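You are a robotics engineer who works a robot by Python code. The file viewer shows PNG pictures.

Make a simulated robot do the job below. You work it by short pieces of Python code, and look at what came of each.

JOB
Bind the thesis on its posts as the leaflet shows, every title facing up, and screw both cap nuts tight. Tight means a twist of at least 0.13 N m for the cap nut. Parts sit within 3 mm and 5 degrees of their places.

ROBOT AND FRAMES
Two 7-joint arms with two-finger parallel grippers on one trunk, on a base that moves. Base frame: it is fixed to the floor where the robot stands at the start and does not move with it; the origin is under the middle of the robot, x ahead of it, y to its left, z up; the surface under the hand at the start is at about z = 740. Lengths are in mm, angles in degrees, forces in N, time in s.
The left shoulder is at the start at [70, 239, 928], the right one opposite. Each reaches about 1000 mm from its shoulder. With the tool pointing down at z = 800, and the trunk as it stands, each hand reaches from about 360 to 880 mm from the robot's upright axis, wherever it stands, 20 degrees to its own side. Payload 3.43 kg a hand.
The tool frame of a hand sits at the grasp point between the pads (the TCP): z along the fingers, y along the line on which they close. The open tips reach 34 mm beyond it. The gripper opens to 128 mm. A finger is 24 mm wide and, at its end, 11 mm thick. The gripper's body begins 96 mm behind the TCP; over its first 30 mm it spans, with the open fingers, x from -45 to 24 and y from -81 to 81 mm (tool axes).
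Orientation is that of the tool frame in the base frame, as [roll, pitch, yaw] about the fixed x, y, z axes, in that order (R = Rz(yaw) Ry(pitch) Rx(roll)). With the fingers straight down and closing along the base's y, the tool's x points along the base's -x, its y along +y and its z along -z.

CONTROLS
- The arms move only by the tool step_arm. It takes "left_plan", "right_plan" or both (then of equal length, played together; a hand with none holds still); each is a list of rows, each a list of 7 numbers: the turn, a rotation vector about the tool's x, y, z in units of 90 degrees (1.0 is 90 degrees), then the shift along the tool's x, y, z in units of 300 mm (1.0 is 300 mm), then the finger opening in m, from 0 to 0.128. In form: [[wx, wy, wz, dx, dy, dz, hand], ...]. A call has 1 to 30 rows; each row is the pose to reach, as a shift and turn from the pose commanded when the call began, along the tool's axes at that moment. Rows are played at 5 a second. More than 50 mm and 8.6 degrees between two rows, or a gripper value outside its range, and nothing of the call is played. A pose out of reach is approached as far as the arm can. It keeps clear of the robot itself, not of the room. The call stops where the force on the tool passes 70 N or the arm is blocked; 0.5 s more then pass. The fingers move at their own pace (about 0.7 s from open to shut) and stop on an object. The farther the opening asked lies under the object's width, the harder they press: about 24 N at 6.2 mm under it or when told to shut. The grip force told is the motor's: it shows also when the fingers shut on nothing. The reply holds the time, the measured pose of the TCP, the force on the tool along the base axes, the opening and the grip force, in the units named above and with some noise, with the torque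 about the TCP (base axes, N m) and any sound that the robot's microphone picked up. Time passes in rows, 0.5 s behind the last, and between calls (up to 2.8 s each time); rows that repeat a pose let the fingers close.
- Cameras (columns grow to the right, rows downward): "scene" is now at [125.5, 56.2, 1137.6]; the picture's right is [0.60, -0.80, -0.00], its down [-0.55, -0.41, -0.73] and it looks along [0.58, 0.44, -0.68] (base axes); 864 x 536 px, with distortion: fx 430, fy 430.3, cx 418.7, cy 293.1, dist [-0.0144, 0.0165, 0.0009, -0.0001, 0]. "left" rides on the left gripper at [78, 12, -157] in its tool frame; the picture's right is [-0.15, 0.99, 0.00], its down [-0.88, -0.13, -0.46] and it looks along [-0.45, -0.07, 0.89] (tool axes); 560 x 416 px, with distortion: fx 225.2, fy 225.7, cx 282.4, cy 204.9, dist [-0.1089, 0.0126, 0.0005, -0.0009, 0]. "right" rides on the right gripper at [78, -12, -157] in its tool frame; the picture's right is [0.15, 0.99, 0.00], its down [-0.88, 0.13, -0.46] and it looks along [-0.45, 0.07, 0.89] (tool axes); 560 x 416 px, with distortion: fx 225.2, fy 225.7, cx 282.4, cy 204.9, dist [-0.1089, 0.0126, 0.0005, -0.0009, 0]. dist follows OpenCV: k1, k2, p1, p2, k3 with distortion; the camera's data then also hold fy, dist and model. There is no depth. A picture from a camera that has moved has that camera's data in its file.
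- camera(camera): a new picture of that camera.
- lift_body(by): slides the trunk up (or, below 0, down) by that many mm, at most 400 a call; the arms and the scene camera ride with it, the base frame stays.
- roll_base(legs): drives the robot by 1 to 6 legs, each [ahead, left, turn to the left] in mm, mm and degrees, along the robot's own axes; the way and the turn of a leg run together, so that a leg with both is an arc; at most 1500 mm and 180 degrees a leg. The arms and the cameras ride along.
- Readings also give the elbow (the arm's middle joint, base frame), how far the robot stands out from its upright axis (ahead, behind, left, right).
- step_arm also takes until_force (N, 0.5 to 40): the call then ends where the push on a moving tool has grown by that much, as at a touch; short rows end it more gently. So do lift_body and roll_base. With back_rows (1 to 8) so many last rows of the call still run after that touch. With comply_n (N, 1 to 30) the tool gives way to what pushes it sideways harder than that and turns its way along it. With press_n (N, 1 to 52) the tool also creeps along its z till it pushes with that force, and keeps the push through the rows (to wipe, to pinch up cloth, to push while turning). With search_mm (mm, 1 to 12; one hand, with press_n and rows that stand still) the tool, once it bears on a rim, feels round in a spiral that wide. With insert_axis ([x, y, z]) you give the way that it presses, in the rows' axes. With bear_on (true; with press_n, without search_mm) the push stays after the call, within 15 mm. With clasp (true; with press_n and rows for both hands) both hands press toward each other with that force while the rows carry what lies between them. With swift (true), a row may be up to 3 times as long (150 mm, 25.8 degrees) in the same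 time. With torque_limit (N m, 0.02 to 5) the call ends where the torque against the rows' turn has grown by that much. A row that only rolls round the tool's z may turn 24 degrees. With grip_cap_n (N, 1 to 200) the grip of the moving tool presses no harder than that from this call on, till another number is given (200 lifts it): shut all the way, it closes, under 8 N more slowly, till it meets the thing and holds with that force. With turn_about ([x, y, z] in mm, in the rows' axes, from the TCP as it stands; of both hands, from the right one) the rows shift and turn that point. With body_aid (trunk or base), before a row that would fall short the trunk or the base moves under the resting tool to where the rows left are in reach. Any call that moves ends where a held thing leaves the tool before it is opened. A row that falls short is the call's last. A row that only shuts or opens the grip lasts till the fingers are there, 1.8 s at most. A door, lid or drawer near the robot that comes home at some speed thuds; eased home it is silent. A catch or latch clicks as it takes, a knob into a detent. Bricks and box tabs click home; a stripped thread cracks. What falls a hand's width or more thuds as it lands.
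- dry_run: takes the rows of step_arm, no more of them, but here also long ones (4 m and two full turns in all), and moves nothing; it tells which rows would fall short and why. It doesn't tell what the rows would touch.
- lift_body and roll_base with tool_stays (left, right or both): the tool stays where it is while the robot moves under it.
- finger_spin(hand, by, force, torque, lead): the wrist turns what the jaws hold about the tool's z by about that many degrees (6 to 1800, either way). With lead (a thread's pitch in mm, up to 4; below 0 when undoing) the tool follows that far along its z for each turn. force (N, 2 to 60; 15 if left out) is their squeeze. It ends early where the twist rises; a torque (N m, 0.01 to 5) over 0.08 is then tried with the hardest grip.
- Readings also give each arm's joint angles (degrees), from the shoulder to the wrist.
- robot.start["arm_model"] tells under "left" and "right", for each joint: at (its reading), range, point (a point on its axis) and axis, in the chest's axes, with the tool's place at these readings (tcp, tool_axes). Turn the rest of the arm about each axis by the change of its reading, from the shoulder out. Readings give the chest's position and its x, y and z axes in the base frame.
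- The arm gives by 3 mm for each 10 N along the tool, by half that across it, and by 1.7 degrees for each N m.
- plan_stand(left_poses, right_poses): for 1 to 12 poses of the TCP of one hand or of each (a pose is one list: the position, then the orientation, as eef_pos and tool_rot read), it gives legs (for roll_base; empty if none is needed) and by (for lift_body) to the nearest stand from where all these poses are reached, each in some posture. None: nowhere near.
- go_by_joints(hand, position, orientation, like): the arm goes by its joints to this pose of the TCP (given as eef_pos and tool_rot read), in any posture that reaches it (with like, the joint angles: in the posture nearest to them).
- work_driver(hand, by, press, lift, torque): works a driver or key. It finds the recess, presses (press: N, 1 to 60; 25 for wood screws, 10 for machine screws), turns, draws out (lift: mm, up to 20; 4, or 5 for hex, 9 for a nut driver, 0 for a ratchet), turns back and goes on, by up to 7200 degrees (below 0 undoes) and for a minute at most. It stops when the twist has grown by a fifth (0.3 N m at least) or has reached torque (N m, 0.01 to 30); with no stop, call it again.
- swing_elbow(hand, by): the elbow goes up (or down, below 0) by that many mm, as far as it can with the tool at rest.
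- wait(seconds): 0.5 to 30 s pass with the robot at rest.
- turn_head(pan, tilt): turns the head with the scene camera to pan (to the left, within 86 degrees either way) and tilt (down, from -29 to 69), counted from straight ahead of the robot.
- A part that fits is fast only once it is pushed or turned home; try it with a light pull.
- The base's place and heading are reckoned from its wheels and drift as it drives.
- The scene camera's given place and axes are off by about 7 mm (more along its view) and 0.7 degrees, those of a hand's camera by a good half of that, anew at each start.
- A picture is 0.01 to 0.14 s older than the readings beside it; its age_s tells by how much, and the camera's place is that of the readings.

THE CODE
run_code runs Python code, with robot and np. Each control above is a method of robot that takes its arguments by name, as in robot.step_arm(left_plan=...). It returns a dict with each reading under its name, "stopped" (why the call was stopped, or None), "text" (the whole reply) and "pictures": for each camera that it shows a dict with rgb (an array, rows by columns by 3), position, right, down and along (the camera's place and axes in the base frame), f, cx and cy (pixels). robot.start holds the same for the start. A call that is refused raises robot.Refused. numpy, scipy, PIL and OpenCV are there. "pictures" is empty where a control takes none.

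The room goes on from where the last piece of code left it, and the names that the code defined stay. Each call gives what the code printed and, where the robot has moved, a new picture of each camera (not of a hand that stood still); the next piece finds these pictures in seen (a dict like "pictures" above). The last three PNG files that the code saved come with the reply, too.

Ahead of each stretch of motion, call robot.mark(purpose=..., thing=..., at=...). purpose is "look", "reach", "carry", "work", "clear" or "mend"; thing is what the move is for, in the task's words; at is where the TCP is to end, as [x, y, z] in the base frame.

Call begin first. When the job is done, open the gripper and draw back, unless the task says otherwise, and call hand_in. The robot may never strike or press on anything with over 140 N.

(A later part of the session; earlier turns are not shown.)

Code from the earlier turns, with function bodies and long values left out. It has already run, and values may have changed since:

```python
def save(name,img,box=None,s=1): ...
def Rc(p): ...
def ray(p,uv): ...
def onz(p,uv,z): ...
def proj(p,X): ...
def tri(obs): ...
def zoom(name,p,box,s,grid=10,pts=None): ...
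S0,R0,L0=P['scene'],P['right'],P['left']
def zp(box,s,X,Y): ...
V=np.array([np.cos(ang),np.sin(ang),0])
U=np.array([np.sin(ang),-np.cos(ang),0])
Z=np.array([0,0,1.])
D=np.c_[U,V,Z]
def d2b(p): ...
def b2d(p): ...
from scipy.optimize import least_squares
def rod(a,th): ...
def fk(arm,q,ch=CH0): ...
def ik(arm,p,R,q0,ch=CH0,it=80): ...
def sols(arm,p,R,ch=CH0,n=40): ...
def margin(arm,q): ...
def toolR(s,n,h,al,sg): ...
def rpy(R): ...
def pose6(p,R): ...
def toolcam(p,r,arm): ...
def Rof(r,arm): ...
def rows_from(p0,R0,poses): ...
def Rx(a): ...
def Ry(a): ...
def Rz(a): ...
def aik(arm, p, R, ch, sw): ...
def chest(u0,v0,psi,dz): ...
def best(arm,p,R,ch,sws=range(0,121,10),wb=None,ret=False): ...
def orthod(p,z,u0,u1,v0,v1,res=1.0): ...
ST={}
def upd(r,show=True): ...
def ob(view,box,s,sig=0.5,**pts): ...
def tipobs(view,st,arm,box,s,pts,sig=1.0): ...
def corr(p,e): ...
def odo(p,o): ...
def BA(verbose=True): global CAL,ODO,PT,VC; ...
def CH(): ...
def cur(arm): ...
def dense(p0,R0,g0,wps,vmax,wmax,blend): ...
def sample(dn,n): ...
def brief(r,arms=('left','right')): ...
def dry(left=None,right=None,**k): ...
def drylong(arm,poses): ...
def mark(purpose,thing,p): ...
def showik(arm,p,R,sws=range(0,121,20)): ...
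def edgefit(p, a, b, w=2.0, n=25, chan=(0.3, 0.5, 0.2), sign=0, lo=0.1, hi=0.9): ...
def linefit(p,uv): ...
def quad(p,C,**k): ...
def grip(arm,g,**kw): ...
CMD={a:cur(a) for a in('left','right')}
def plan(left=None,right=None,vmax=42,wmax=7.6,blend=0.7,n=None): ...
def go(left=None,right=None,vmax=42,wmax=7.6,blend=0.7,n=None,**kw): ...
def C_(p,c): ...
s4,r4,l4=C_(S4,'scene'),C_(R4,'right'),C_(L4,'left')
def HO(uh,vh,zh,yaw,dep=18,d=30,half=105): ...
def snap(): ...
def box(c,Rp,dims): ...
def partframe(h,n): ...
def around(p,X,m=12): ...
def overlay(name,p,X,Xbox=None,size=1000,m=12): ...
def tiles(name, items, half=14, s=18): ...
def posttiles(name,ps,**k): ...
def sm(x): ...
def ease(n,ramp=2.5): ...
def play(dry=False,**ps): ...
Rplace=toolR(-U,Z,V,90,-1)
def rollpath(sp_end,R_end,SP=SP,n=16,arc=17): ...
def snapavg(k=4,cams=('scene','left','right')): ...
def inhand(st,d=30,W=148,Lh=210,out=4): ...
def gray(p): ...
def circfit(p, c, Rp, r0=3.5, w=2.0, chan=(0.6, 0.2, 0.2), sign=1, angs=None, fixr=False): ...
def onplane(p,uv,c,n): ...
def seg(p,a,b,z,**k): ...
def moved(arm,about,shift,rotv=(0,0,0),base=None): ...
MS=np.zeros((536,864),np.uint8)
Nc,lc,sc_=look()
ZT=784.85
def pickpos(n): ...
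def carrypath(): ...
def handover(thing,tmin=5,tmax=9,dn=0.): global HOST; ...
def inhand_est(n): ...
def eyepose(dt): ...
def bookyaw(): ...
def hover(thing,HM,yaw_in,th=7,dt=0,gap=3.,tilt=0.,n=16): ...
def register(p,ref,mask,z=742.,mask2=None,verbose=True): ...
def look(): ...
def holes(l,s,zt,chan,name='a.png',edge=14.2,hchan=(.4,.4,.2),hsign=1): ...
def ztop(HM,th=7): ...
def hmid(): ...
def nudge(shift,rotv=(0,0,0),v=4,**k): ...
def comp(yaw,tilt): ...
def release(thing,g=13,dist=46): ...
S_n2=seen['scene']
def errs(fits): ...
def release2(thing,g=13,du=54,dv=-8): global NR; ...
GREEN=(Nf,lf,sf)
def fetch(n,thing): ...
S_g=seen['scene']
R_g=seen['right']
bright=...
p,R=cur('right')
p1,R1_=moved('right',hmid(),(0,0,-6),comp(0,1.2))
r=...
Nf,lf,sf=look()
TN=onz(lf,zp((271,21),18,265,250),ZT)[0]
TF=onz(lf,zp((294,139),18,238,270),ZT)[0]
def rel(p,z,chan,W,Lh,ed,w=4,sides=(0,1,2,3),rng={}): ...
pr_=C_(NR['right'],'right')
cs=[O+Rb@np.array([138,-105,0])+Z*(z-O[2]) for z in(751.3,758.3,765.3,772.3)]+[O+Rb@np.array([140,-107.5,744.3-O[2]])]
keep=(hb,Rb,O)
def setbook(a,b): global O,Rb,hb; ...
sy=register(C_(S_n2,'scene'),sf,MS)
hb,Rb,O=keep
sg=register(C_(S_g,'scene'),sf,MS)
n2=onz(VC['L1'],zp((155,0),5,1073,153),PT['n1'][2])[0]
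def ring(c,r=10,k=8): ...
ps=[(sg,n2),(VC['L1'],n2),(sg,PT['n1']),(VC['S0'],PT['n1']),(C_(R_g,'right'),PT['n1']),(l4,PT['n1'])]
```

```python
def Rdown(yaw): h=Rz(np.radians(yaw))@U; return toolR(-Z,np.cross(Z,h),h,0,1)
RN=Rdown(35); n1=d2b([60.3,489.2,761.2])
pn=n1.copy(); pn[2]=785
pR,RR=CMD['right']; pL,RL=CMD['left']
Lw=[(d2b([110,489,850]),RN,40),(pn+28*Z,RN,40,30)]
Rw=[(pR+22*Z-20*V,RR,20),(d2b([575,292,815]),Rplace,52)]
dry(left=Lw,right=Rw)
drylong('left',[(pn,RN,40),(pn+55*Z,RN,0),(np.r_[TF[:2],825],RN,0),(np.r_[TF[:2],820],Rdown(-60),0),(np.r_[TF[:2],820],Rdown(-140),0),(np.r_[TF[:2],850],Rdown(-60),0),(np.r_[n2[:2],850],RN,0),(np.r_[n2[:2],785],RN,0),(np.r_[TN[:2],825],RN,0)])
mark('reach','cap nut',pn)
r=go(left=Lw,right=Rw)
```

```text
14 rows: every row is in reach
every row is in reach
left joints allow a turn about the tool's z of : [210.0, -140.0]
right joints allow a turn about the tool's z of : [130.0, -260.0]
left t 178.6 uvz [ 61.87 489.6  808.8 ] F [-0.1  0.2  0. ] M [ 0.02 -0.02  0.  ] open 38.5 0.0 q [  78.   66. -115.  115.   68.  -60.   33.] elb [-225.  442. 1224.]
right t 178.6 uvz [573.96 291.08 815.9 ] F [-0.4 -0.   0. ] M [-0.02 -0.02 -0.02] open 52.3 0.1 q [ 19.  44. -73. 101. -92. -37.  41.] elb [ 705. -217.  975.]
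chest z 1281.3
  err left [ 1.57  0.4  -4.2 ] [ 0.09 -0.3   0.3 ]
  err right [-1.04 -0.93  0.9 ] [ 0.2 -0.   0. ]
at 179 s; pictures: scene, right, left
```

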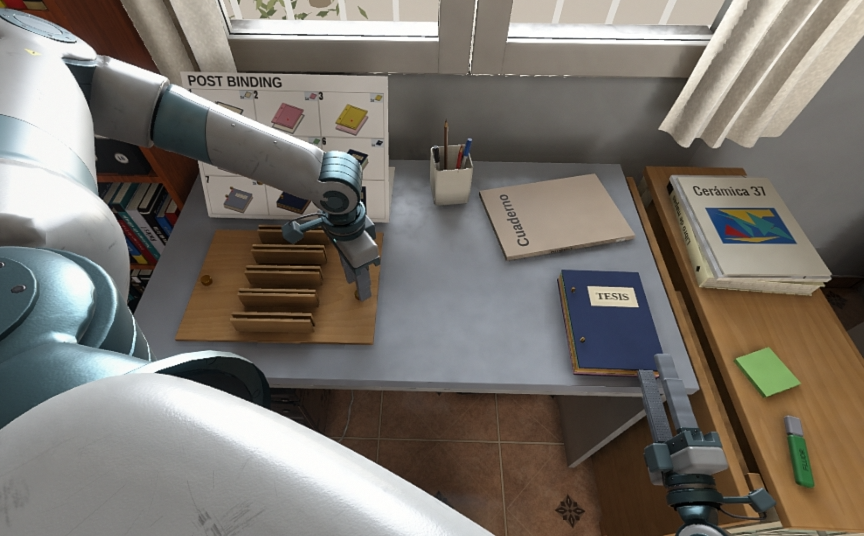

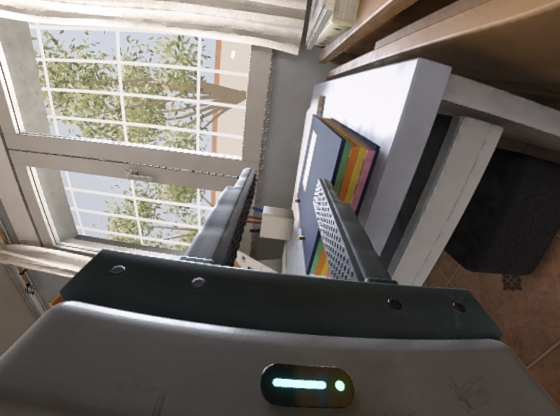

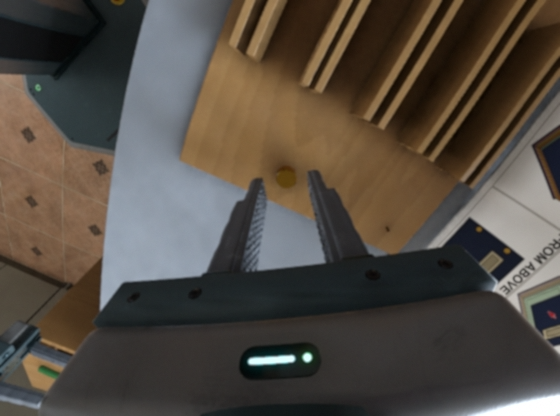

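```python
Nn=snapavg(3); STn=dict(ST); ln=C_(Nn['left'],'left'); RP0=C_(Nn['right'],'right'); SP0=register(C_(Nn['scene'],'scene'),sf,MS)
def tipsof(arm,g=None):
    p,R=cur(arm); g=(ST[arm+'_opening']/2+1.0) if g is None else g
    return [p+R@np.array([x,y,33.5]) for x in(11,-11) for y in(-g,g)]
zoom('a.png',Nn['left'],(245,140,335,215),12,pts=proj(ln,ring(n1)+tipsof('left')))
zoom('b.png',Nn['right'],(250,160,350,280),9,pts=proj(RP0,[TN,TF]))
o=circfit(ln,n1,D,r0=10,w=2.5,chan=(-.5,-.5,1),sign=1); print(b2d(o[0]),o[1:])
```

```text
reg 48 [ 0.55 -0.03 -0.08 -0.03 -0.01 -0.02] 0.04
[ 59.18 488.6  761.2 ] (np.float64(9.26), 0.49)
at 179 s; pictures: a.png, b.png
```

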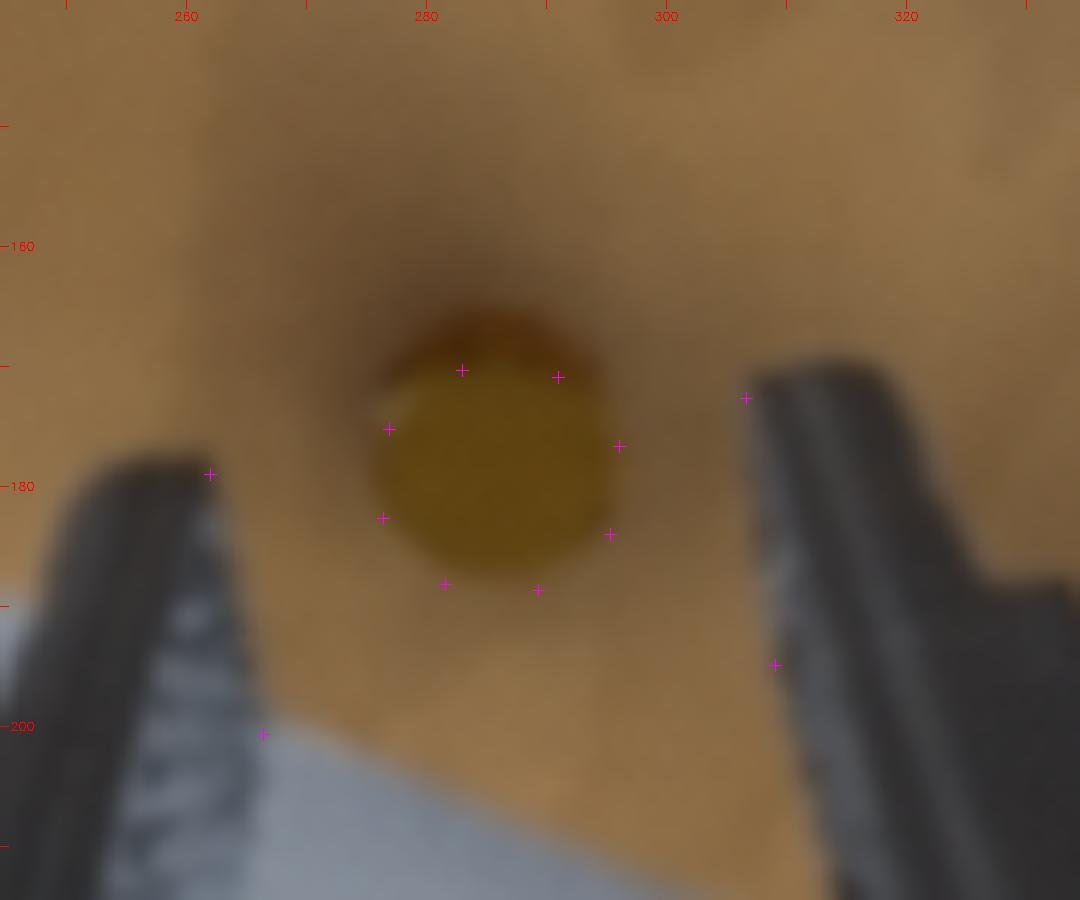

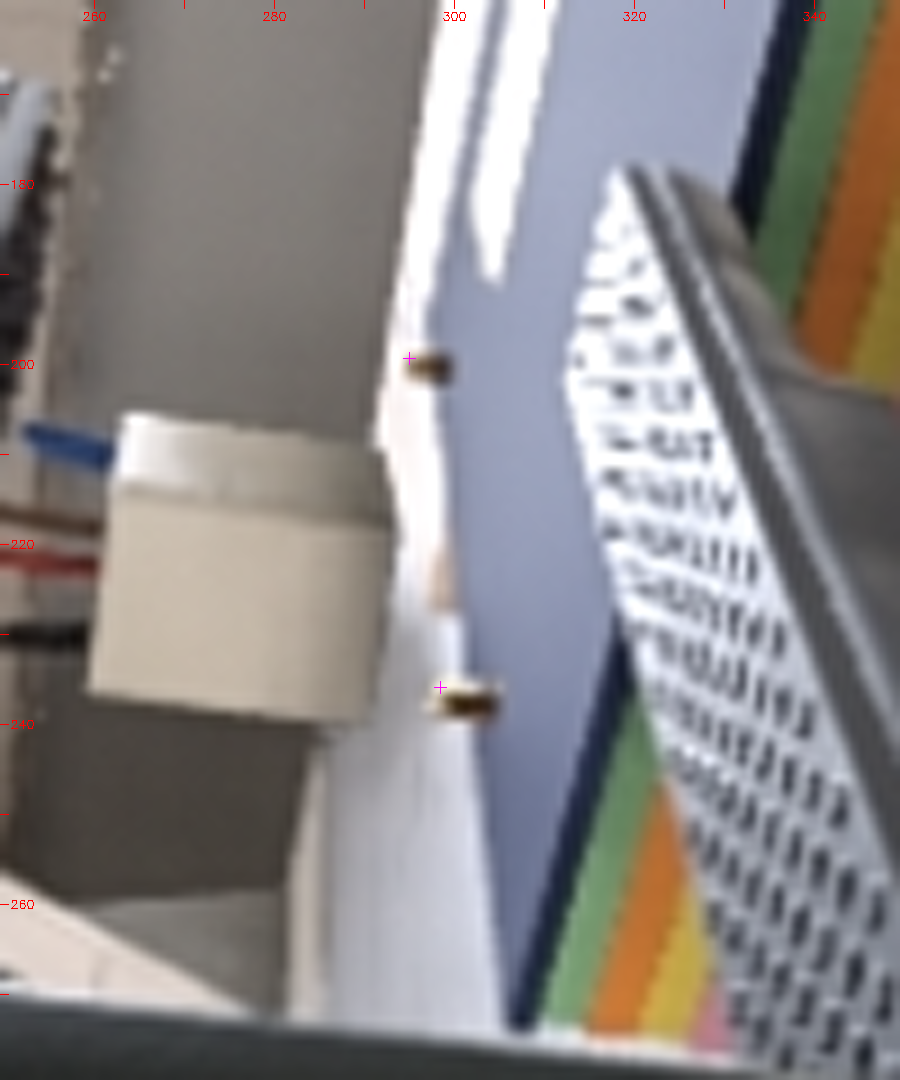

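```python
TC={'left':toolcam(L0,robot.start,'left'),'right':toolcam(R0,robot.start,'right')}
def nowpose(arm):
    p=robot.camera(camera=arm)['pictures'][arm]; R=Rc(p)@Rc(TC[arm]).T; u,_,vt=np.linalg.svd(R); R=u@vt
    return p['position']-R@TC[arm]['position'],R
p,R=nowpose('left'); print(b2d(p),b2d(p-CMD['left'][0]))
off=p-CMD['left'][0]
pn=d2b([60.0,489.0,785.5])
r=go(left=[(pn-off*np.array([.6,.6,.8]),RN,40,8)],until_force=6)
Nn=snapavg(2,('left',)); ln=C_(Nn['left'],'left'); p,R=cur('left'); c=p+R[:,2]*(p[2]-761.2)
zoom('a.png',Nn['left'],(245,140,335,215),12,pts=proj(ln,ring(c)+tipsof('left')))
```

```text
[ 60.32 489.26 809.2 ] [ 0.02  0.06 -3.8 ]
left joints allow a turn about the tool's z of : [210.0, -140.0]
left t 180.3 uvz [ 58.68 489.09 786.6 ] F [ 0.4 -0.5  0.7] M [-0.03 -0.01 -0.03] open 38.5 0.0 q [  75.   65. -115.  113.   66.  -57.   33.] elb [-219.  446. 1216.]
chest z 1281.3
  err left [-1.31  0.13 -1.94] [ 0.09 -0.3   0.3 ]
at 180 s; pictures: scene, left, a.png
```

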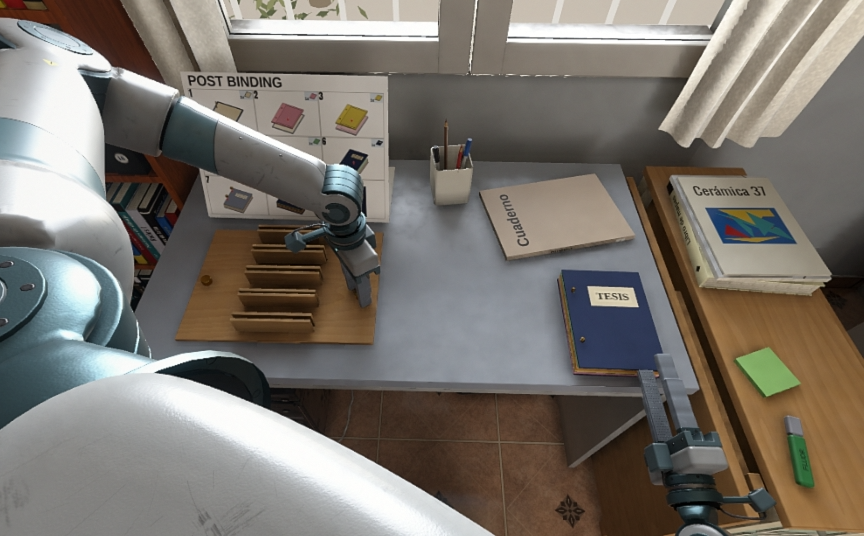

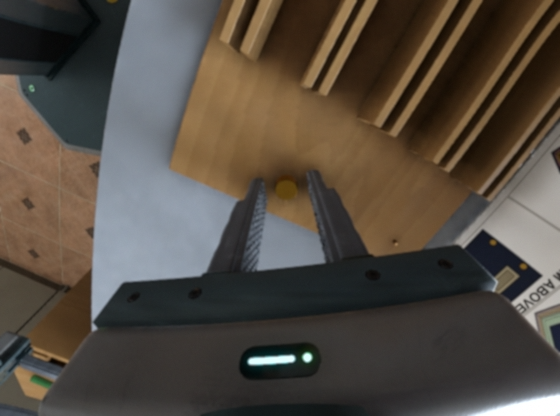

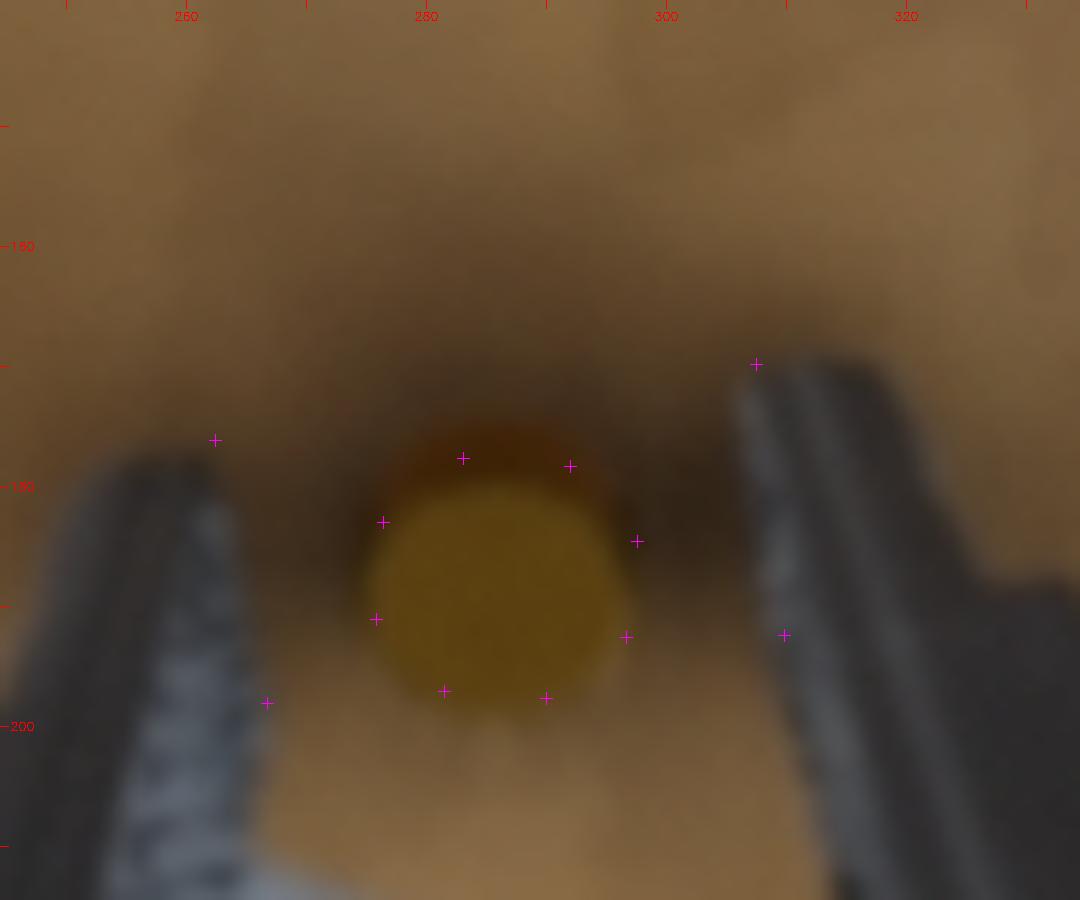

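```python
r=grip('left',0); gz=ST['left_eef_pos'][2]; NB=gz-748.2; print(NB)
if 15<ST['left_opening']<22:
    p,R=CMD['left']; tgt=np.r_[TF[:2],ZT+NB+7]
    mark('carry','cap nut',tgt)
    r=go(left=[(p+30*Z,RN,0,12),(p+62*Z+90*U,RN,0),(tgt+16*Z-25*U,RN,0),(tgt,RN,0,10)],blend=.5)
```

```text
left_mean force : [0.15, 0.14, 0.25]
right_mean force : [-0.38, -0.16, 0.2]
left joints allow a turn about the tool's z of : [210.0, -140.0]
left t 180.9 uvz [ 58.68 489.09 786.4 ] F [ 0.6  0.1 -1. ] M [-0.01 -0.02 -0.02] open 19.0 24.2 q [  75.   65. -115.  113.   66.  -57.   33.] elb [-219.  446. 1216.]
right t 180.9 uvz [573.98 291.22 815.9 ] F [0.7 1.1 0.6] M [ 0.01 -0.02 -0.02] open 52.3 0.0 q [ 19.  44. -73. 101. -92. -37.  41.] elb [ 705. -217.  975.]
chest z 1281.3
38.19999999999993
left joints allow a turn about the tool's z of : [200.0, -140.0]
left t 185.7 uvz [481.15 496.05 827.  ] F [-0.3 -0.6 -0.8] M [ 0.01 -0.03  0.02] open 19.0 24.4 q [  78.   13. -105.   70.   85.  -69.   36.] elb [ 161.  467. 1186.]
chest z 1281.8
  err left [-1.   -0.11 -3.05] [ 0.03 -0.22  0.3 ]
at 186 s; pictures: scene, left
```

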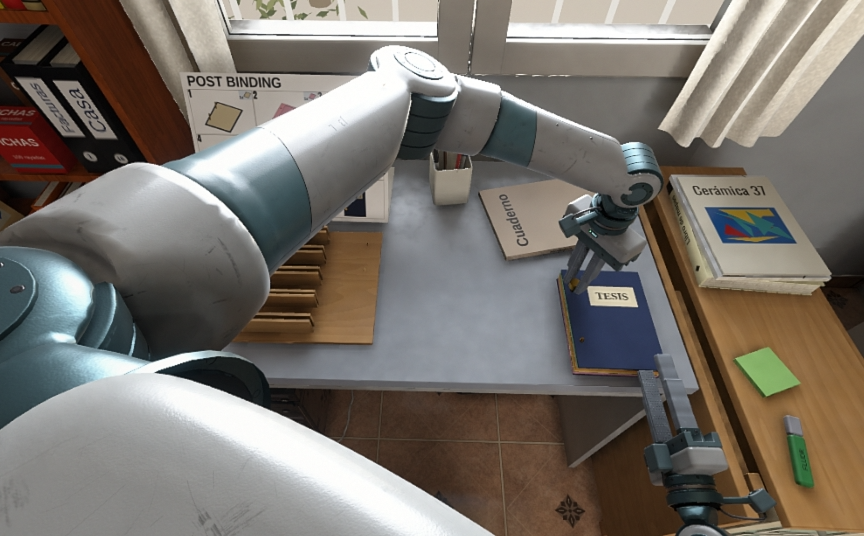

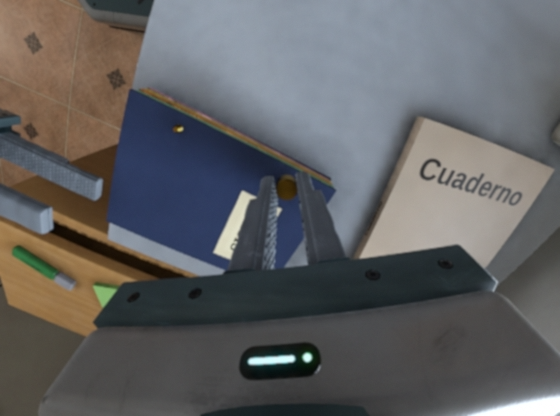

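```python
MR=np.zeros((416,560),np.uint8); MR[20:175,300:470]=1; MR[180:250,360:440]=1
def nutlook(T,name='a.png',half=16,s=16):
    N=snapavg(3); l=C_(N['left'],'left'); rr=C_(N['right'],'right'); s_=register(C_(N['scene'],'scene'),sf,MS,verbose=False)
    p,R=nowpose('left'); bot=p+R[:,2]*NB; top=bot-13*R[:,2]; print('axis bottom - post tip',b2d(bot-T))
    tiles(name,[(l,proj(l,top)[0],proj(l,[T]+ring(top))),(rr,proj(rr,T)[0],proj(rr,[T,bot])),(bright(s_,1.5),proj(s_,T)[0],proj(s_,[T,bot])),(RP0,proj(rr,T)[0],proj(RP0,[T]))],half=half,s=s)
    return N,l,rr,s_
Nn,ln,rn,sn=nutlook(TF)
```

```text
axis bottom - post tip [-3.13  0.1   4.42]
at 186 s; pictures: a.png
```

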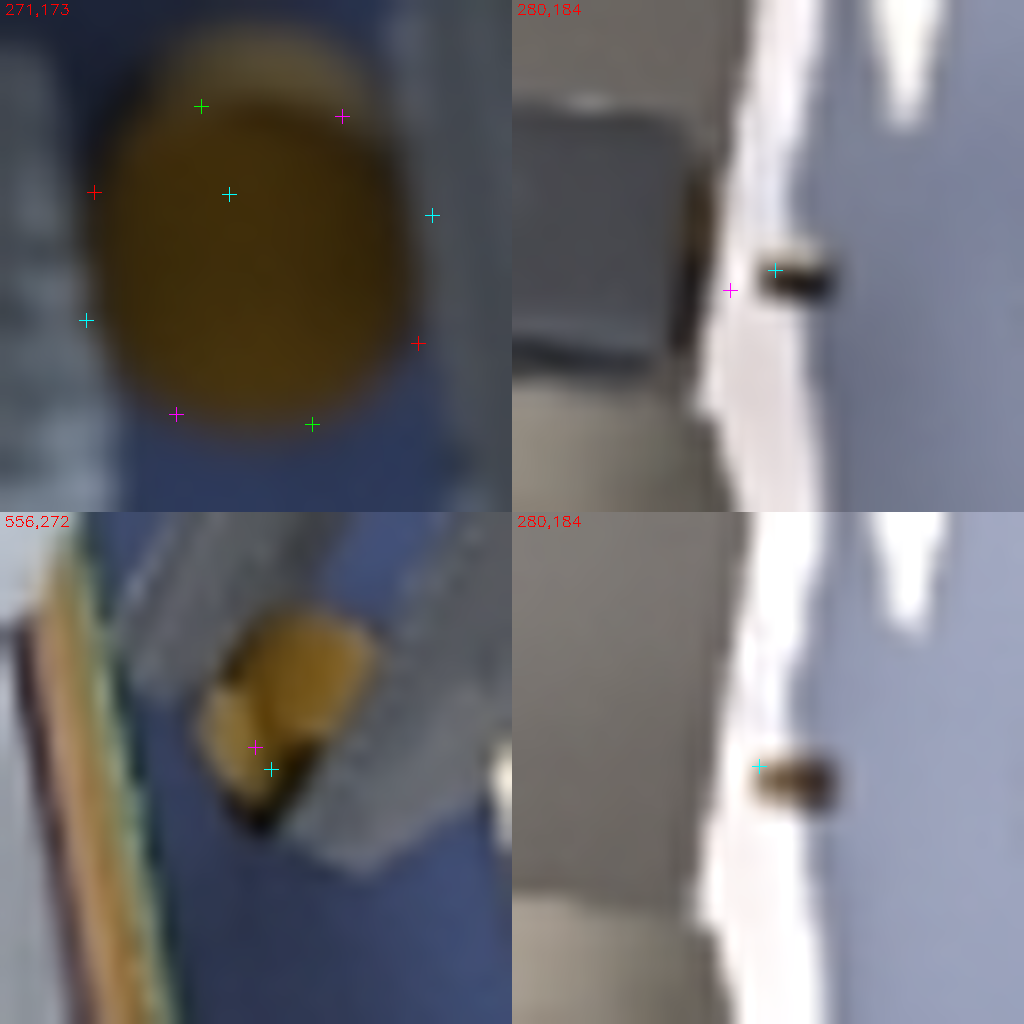

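```python
ZC=776.3
lab0=onz(sf,[zp((546,260),9,*q) for q in[(366,232),(783,247),(829,424),(399,408)]],ZC)
LAB=onz(lf,quad(lf,lab0,w=5,sign=1,lo=.15,hi=.85),ZC); print(b2d(LAB))
def line3(p,a,b,z,**k):
    e=edgefit(p,a,b,**k); Q=onz(p,e[:,:2],z); d=(b-a)/np.linalg.norm(b-a); nn=np.cross(Z,d); t=(Q-a)@d; y=(Q-a)@nn
    s=least_squares(lambda x:x[0]*t+x[1]-y,[0,np.median(y)],loss='cauchy',f_scale=.2); L=np.linalg.norm(b-a)
    return a+nn*s.x[1],b+nn*(s.x[1]+s.x[0]*L)
c=O+Rb@np.array([63.75,0,0]); c[2]=ZC; CB=box(c,Rz(np.radians(-.17))@Rb,(154.06,215,0))[:4]
e=edgefit(lf,CB[0],CB[1],w=4,chan=(-.4,-.4,-.2),sign=1,lo=.05,hi=.98); print(((onz(lf,e[:,:2],ZC)-c)@Rb)[:,:2].round(1).T)
zoom('a.png',bright(Nn['left'],1.5),(100,75,350,280),5,pts=proj(ln,np.r_[CB,LAB,[TN]]))
zoom('b.png',Nf['left'],(170,110,340,230),7,pts=proj(lf,np.r_[CB,LAB]))
```

```text
[[513.   508.13 776.3 ]
 [604.16 507.09 776.3 ]
 [603.54 460.76 776.3 ]
 [512.39 461.83 776.3 ]]
[[-68.9 -63.  -57.1 -51.1 -45.2 -39.3 -33.3 -27.4 -21.4 -15.5  -9.6  -4.    8.4  13.8  20.   26.   31.9  37.9  43.9  49.8  55.7  61.7  67.6  73.5]
 [102.8 106.7 106.2 105.3 105.3 105.3 105.3 105.4 105.4 105.4 105.2 102.5 105.9 103.2 104.9 104.9 105.  105.1 105.3 105.1 105.1 105.  105.  104.8]]
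at 186 s; pictures: a.png, b.png
```

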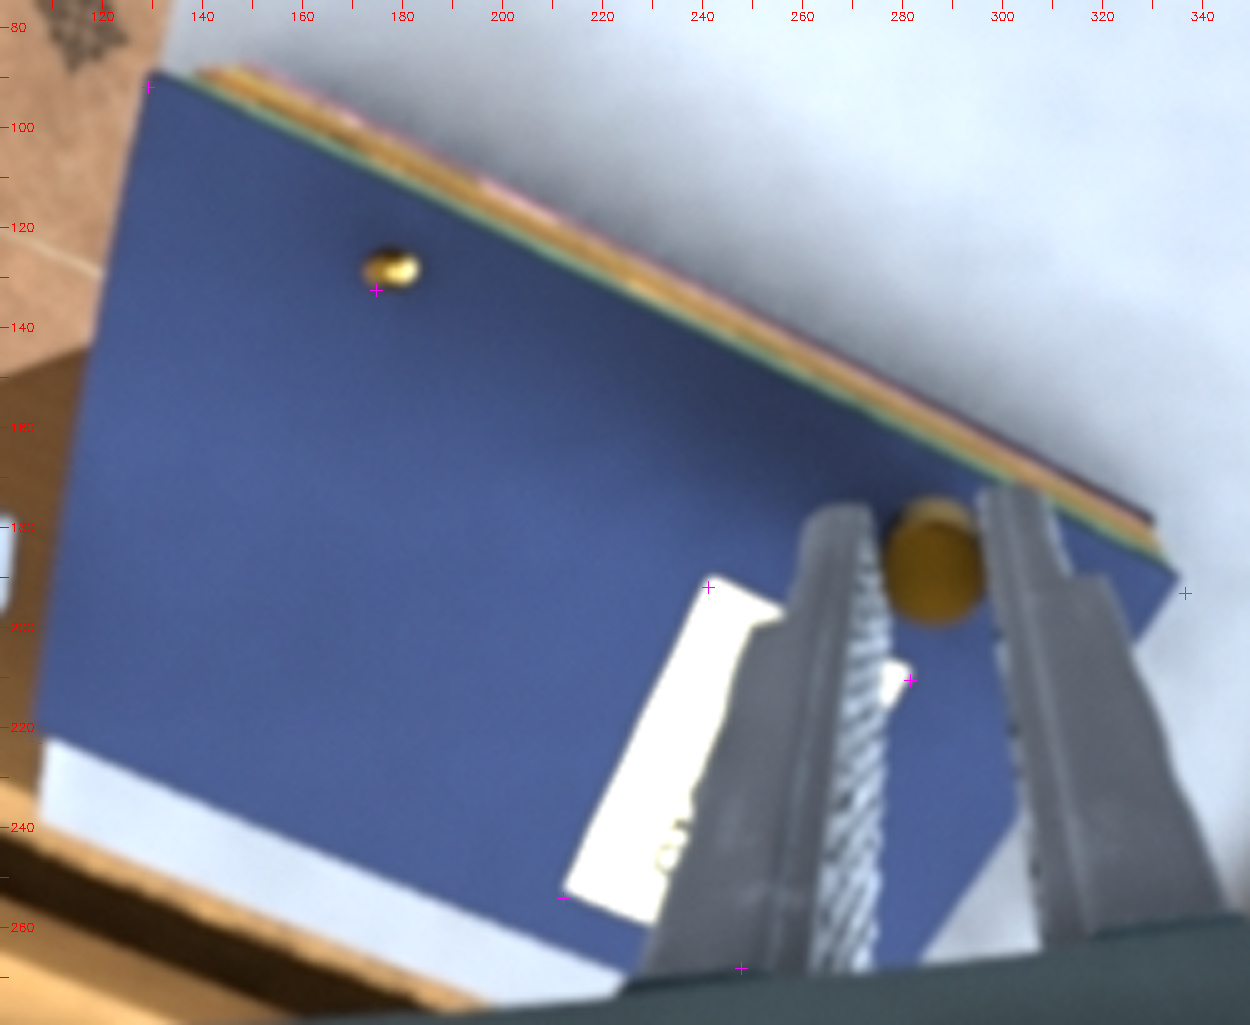

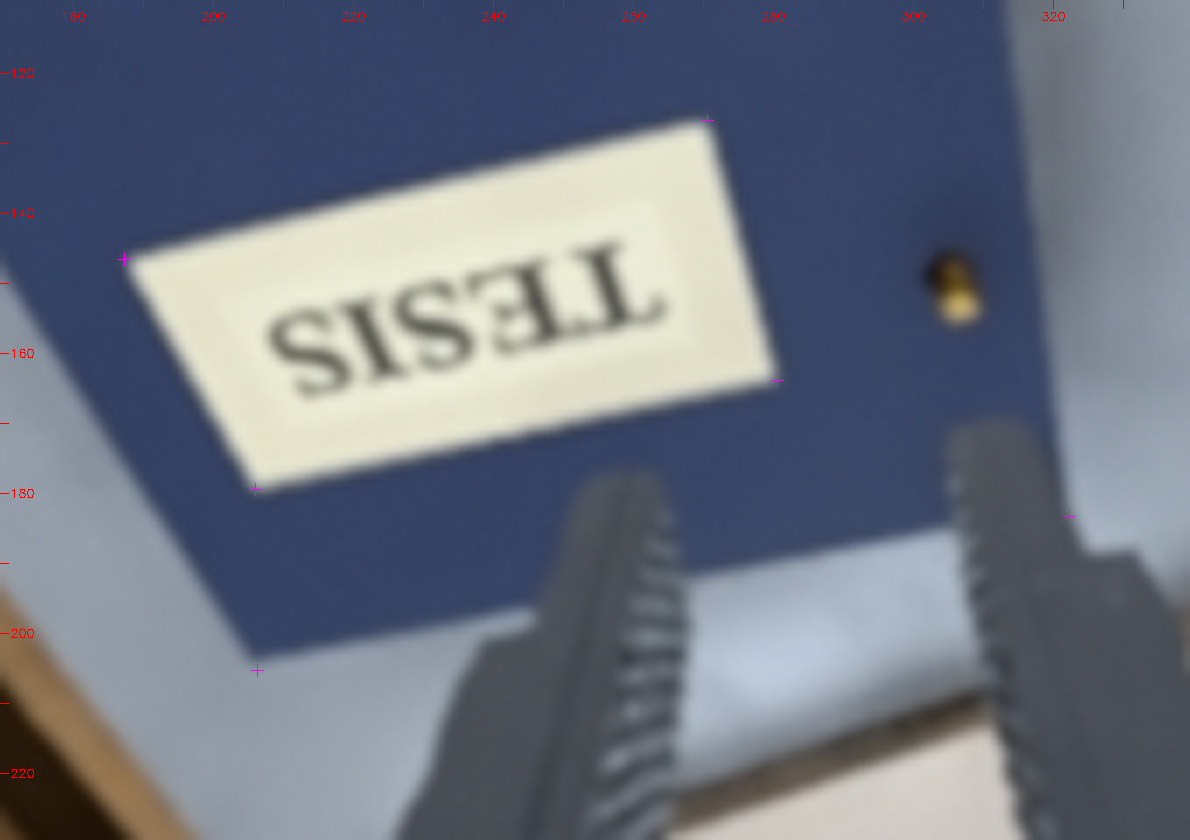

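```python
Rcv=Rz(np.radians(-.17))@Rb
CB=box(c-0.8*Rcv[:,1],Rcv,(154.06,212,0))[:4]
def fitcam(p0,lines,pts=(),verbose=True):
    p=p0
    for w in(4.5,2.0):
        data=[(a,b,edgefit(p,a,b,w=w,**k)) for a,b,k in lines]
        def f(x,split=False):
            q=corr(p0,x); r=[]
            for a,b,e in data:
                nn=np.cross(a-q['position'],b-q['position']); nn/=np.linalg.norm(nn); r.append(ray(q,e[:,:2])@nn*q['f']/.3 if len(e) else np.zeros(0))
            for X,uv in pts: r.append((proj(q,X)[0]-uv)/.3)
            if split: return r
            return np.r_[np.concatenate(r),x/np.array([2,2,2,.15,.15,.15])]
        s=least_squares(f,np.zeros(6)); s=least_squares(f,s.x,loss='soft_l1'); p=corr(p0,s.x)
    if verbose: print('cam',s.x,[round(float(np.median(r))*.3,2) for r in f(s.x,True)])
    return p
dk=(-.4,-.4,-.2)
lines=[(LAB[2],LAB[3],dict(sign=1,n=8)),(LAB[3],LAB[0],dict(sign=1,n=5,lo=.08,hi=.27)),(LAB[1],LAB[2],dict(sign=1,n=5,lo=.6,hi=.9)),
 (CB[0],CB[1],dict(sign=1,chan=dk,n=4,lo=.03,hi=.09)),(CB[0],CB[1],dict(sign=1,chan=dk,n=4,lo=.5,hi=.7)),(CB[1],CB[2],dict(sign=1,chan=dk,n=6,lo=.2,hi=.9)),(CB[3]-4*Z,CB[0]-4*Z,dict(sign=1,chan=(0,-1,0),n=8,lo=.1,hi=.72))]
l2=fitcam(ln,lines,[(TN,zp((100,75),5,376,274))])
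p,R=nowpose('left'); dz=(l2['position']-ln['position'])[2]
def nutcentre(l,ztop):
    c0=onz(l,(286.8,189.6),ztop)[0]; Rt=np.c_[-R[:,0],R[:,1],Z]
    far=circfit(l,c0,Rt,r0=10,w=2,chan=(-.5,0,1),sign=1,angs=np.arange(-60,61,6),fixr=True)
    near=circfit(l,c0-13*Z,Rt,r0=10,w=2,chan=(-1,0,.5),sign=1,angs=np.arange(140,221,6),fixr=True)
    return c0,far,near
zt=p[2]-NB+13+dz; c0,far,near=nutcentre(l2,zt); print(zt,b2d(c0-TF),b2d(far[0]-TF),far[2],b2d(near[0]-TF),near[2])
print('tri',b2d(tri([(l2,proj(l2,far[0])[0]),(sn,zp((556,272),16,312,675-512))])[0]-TF))
tiles('a.png',[(bright(l2,1.5),proj(l2,TN)[0],proj(l2,[TN])),(bright(l2,1.5),proj(l2,c0)[0],proj(l2,ring(far[0])+ring(far[0]-13*Z))),(bright(sn,1.5),proj(sn,c0)[0],proj(sn,ring(far[0])+ring(far[0]-13*Z)))],half=16,s=15)
```

```text
cam [ 0.47  1.74  1.35 -0.09 -0.25 -0.12] [-0.06, -0.18, -0.1, -0.08, -0.11, 0.17, 0.17, 0.2]
801.8768223704043 [-0.54  1.09 17.03] [-0.69  0.21 17.02] 0.16 [-0.11  1.42  4.03] 0.49
tri [-1.54 -0.45 20.28]
at 186 s; pictures: a.png
```

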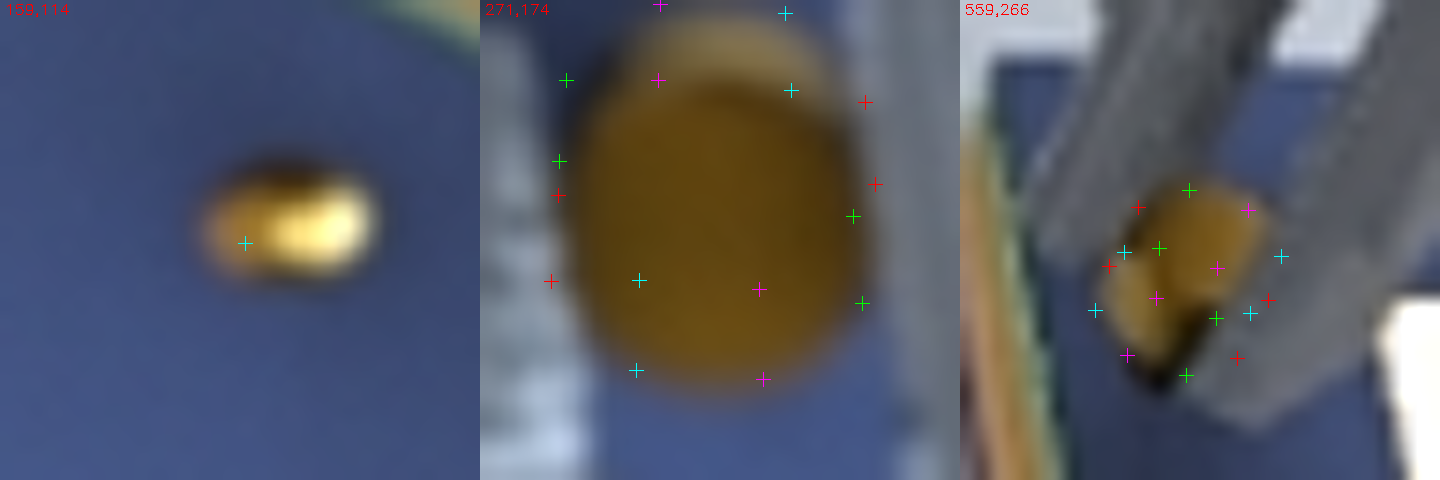

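```python
p,R=CMD['left']; z0=nowpose('left')[0][2]; Rbefore=Nn['right']
q=p+d2b([0.5,-0.5,-14])
mark('carry','cap nut',q+5*Z)
r=go(left=[(p+d2b([0.5,-0.5,-3]),R,0,2),(q,R,0,1.2)],until_force=3,blend=.3)
print('went down',z0-nowpose('left')[0][2])
Nn,ln,rn,sn=nutlook(TF)
```

```text
STOPPED: stopped in row 9 (left hand): the force on the tool changed by as much as was asked; the commanded pose now lies on the row's line, as far along as the tool got
left joints allow a turn about the tool's z of : [200.0, -140.0]
stopped in row 9 (left hand) : the force on the tool changed by as much as was asked; the commanded pose now lies on the row's line, as far along as the tool got
left t 188.1 uvz [482.28 497.35 821.8 ] F [ 0.1 -1.7 -0.4] M [-0.06  0.01  0.05] open 19.0 23.8 q [  78.   12. -105.   68.   84.  -69.   36.] elb [ 163.  464. 1182.]
chest z 1281.8
  err left [-0.36  1.69  5.75] [-0.02 -0.14  0.4 ]
went down 4.899969096819859
axis bottom - post tip [-1.83  1.67 -0.48]
at 188 s; pictures: scene, left, a.png
```

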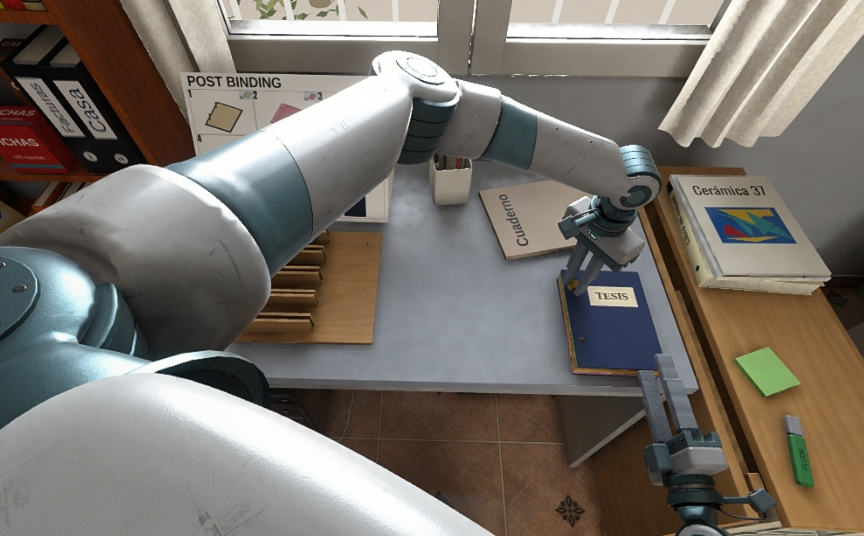

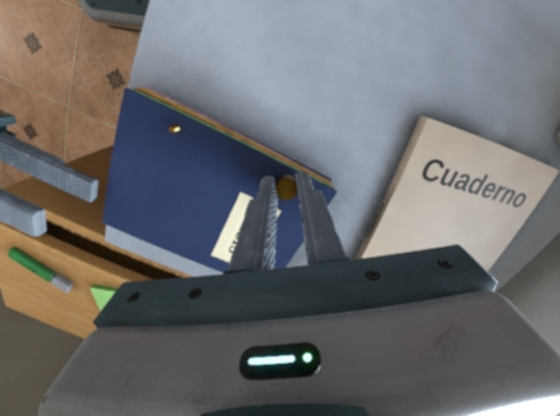

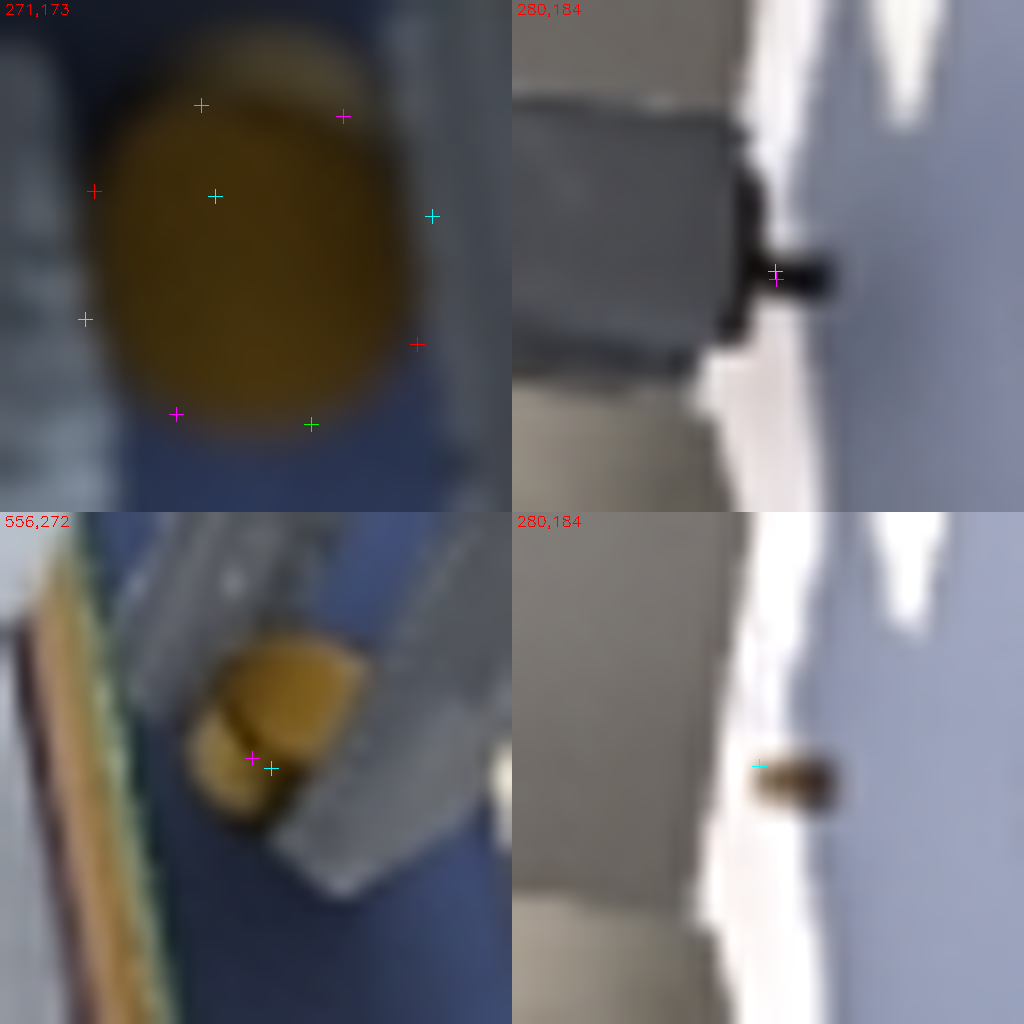

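```python
l3=fitcam(ln,lines)
for z in(ZT+12,ZT+13,ZT+14): print(b2d(onz(l3,(286.4,189.7),z)[0]-TF))
print('moved',b2d(l3['position']-l2['position']))
print('tri',b2d(tri([(l3,(286.4,189.7)),(sn,zp((556,272),16,299,698-512))])[0]-TF))
zoom('a.png',Nn['right'],(270,180,315,220),24)
```

```text
cam [-0.1   0.57  1.32 -0.05 -0.18  0.02] [-0.1, -0.27, -0.12, -0.08, -0.16, 0.11, 0.18]
[-0.07  1.54 12.  ]
[-0.46  1.34 13.  ]
[-0.84  1.13 14.  ]
moved [ 0.76  0.93 -5.3 ]
tri [-0.26  1.38 12.81]
at 188 s; pictures: a.png
```

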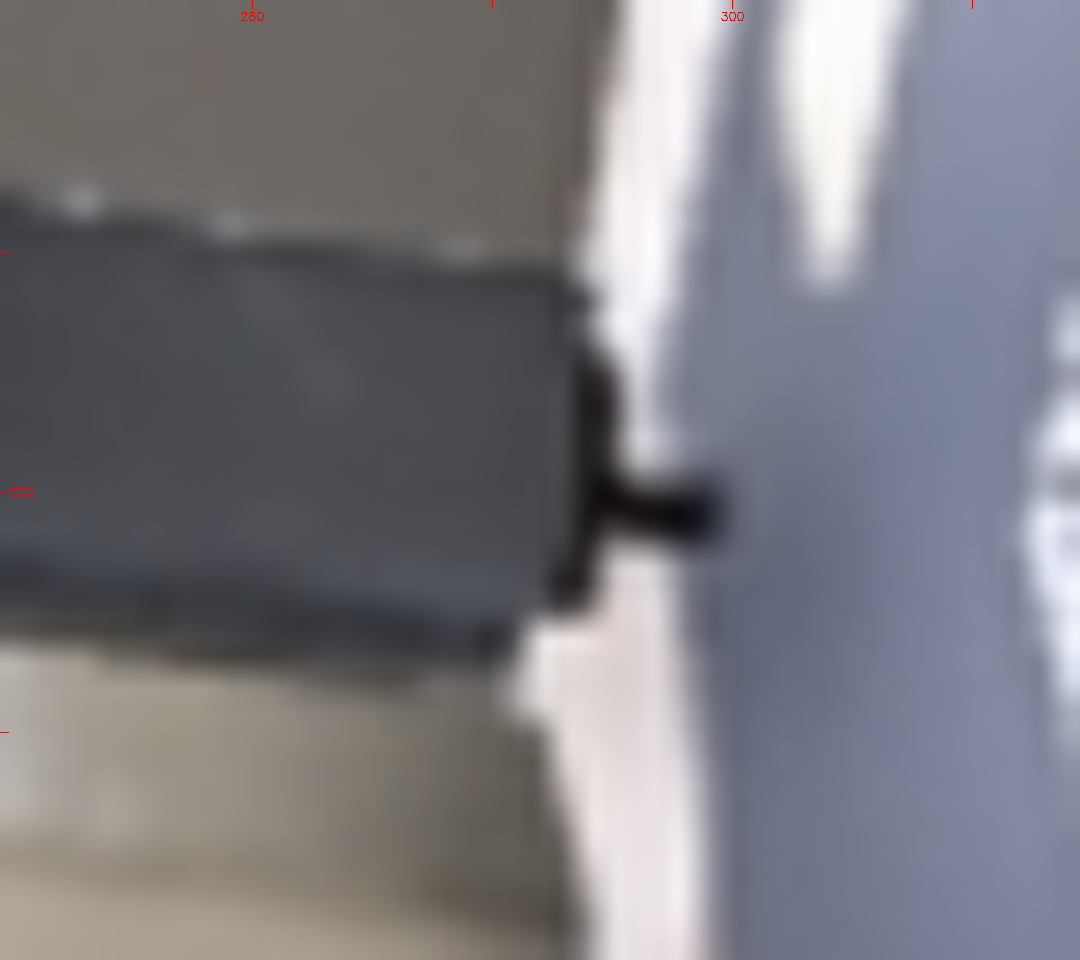

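```python
p,R=CMD['left']; z0=nowpose('left')[0][2]
mark('work','cap nut',p+d2b([-0.3,-1.6,-1]))
r=go(left=[(p+d2b([-0.3,-1.6,0]),R,0,0.5)],press_n=3)
print('went down',z0-nowpose('left')[0][2])
Nn,ln,rn,sn=nutlook(TF)
l4_=fitcam(ln,lines); print('moved',b2d(l4_['position']-l3['position']))
NUTC=Rc(l3).T@(TF+d2b([-0.1,1.45,12.8])-l3['position'])
def nutpos(l): return l['position']+Rc(l)@NUTC
print('nut top - tip',b2d(nutpos(l4_)-TF))
zoom('b.png',Nn['right'],(270,180,315,220),20)
```

```text
left joints allow a turn about the tool's z of : [200.0, -140.0]
left t 189.8 uvz [479.99 495.25 819.4 ] F [-0.2 -0.4 -0.2] M [-0.   -0.04  0.02] open 19.0 24.0 q [  77.   12. -105.   69.   84.  -69.   36.] elb [ 161.  465. 1178.]
chest z 1281.8
  err left [-1.99 -0.5  -2.4 ] [ 0.14 -0.02  0.  ]
went down 4.062351376216839
axis bottom - post tip [-1.56 -0.68 -4.54]
cam [ 0.4   0.32  0.46 -0.09 -0.11 -0.14] [-0.13, -0.28, -0.13, -0.14, -0.15, 0.11, 0.19]
moved [-0.39 -2.08 -3.35]
nut top - tip [-0.57 -0.51  9.44]
at 190 s; pictures: scene, left, a.png, b.png
```

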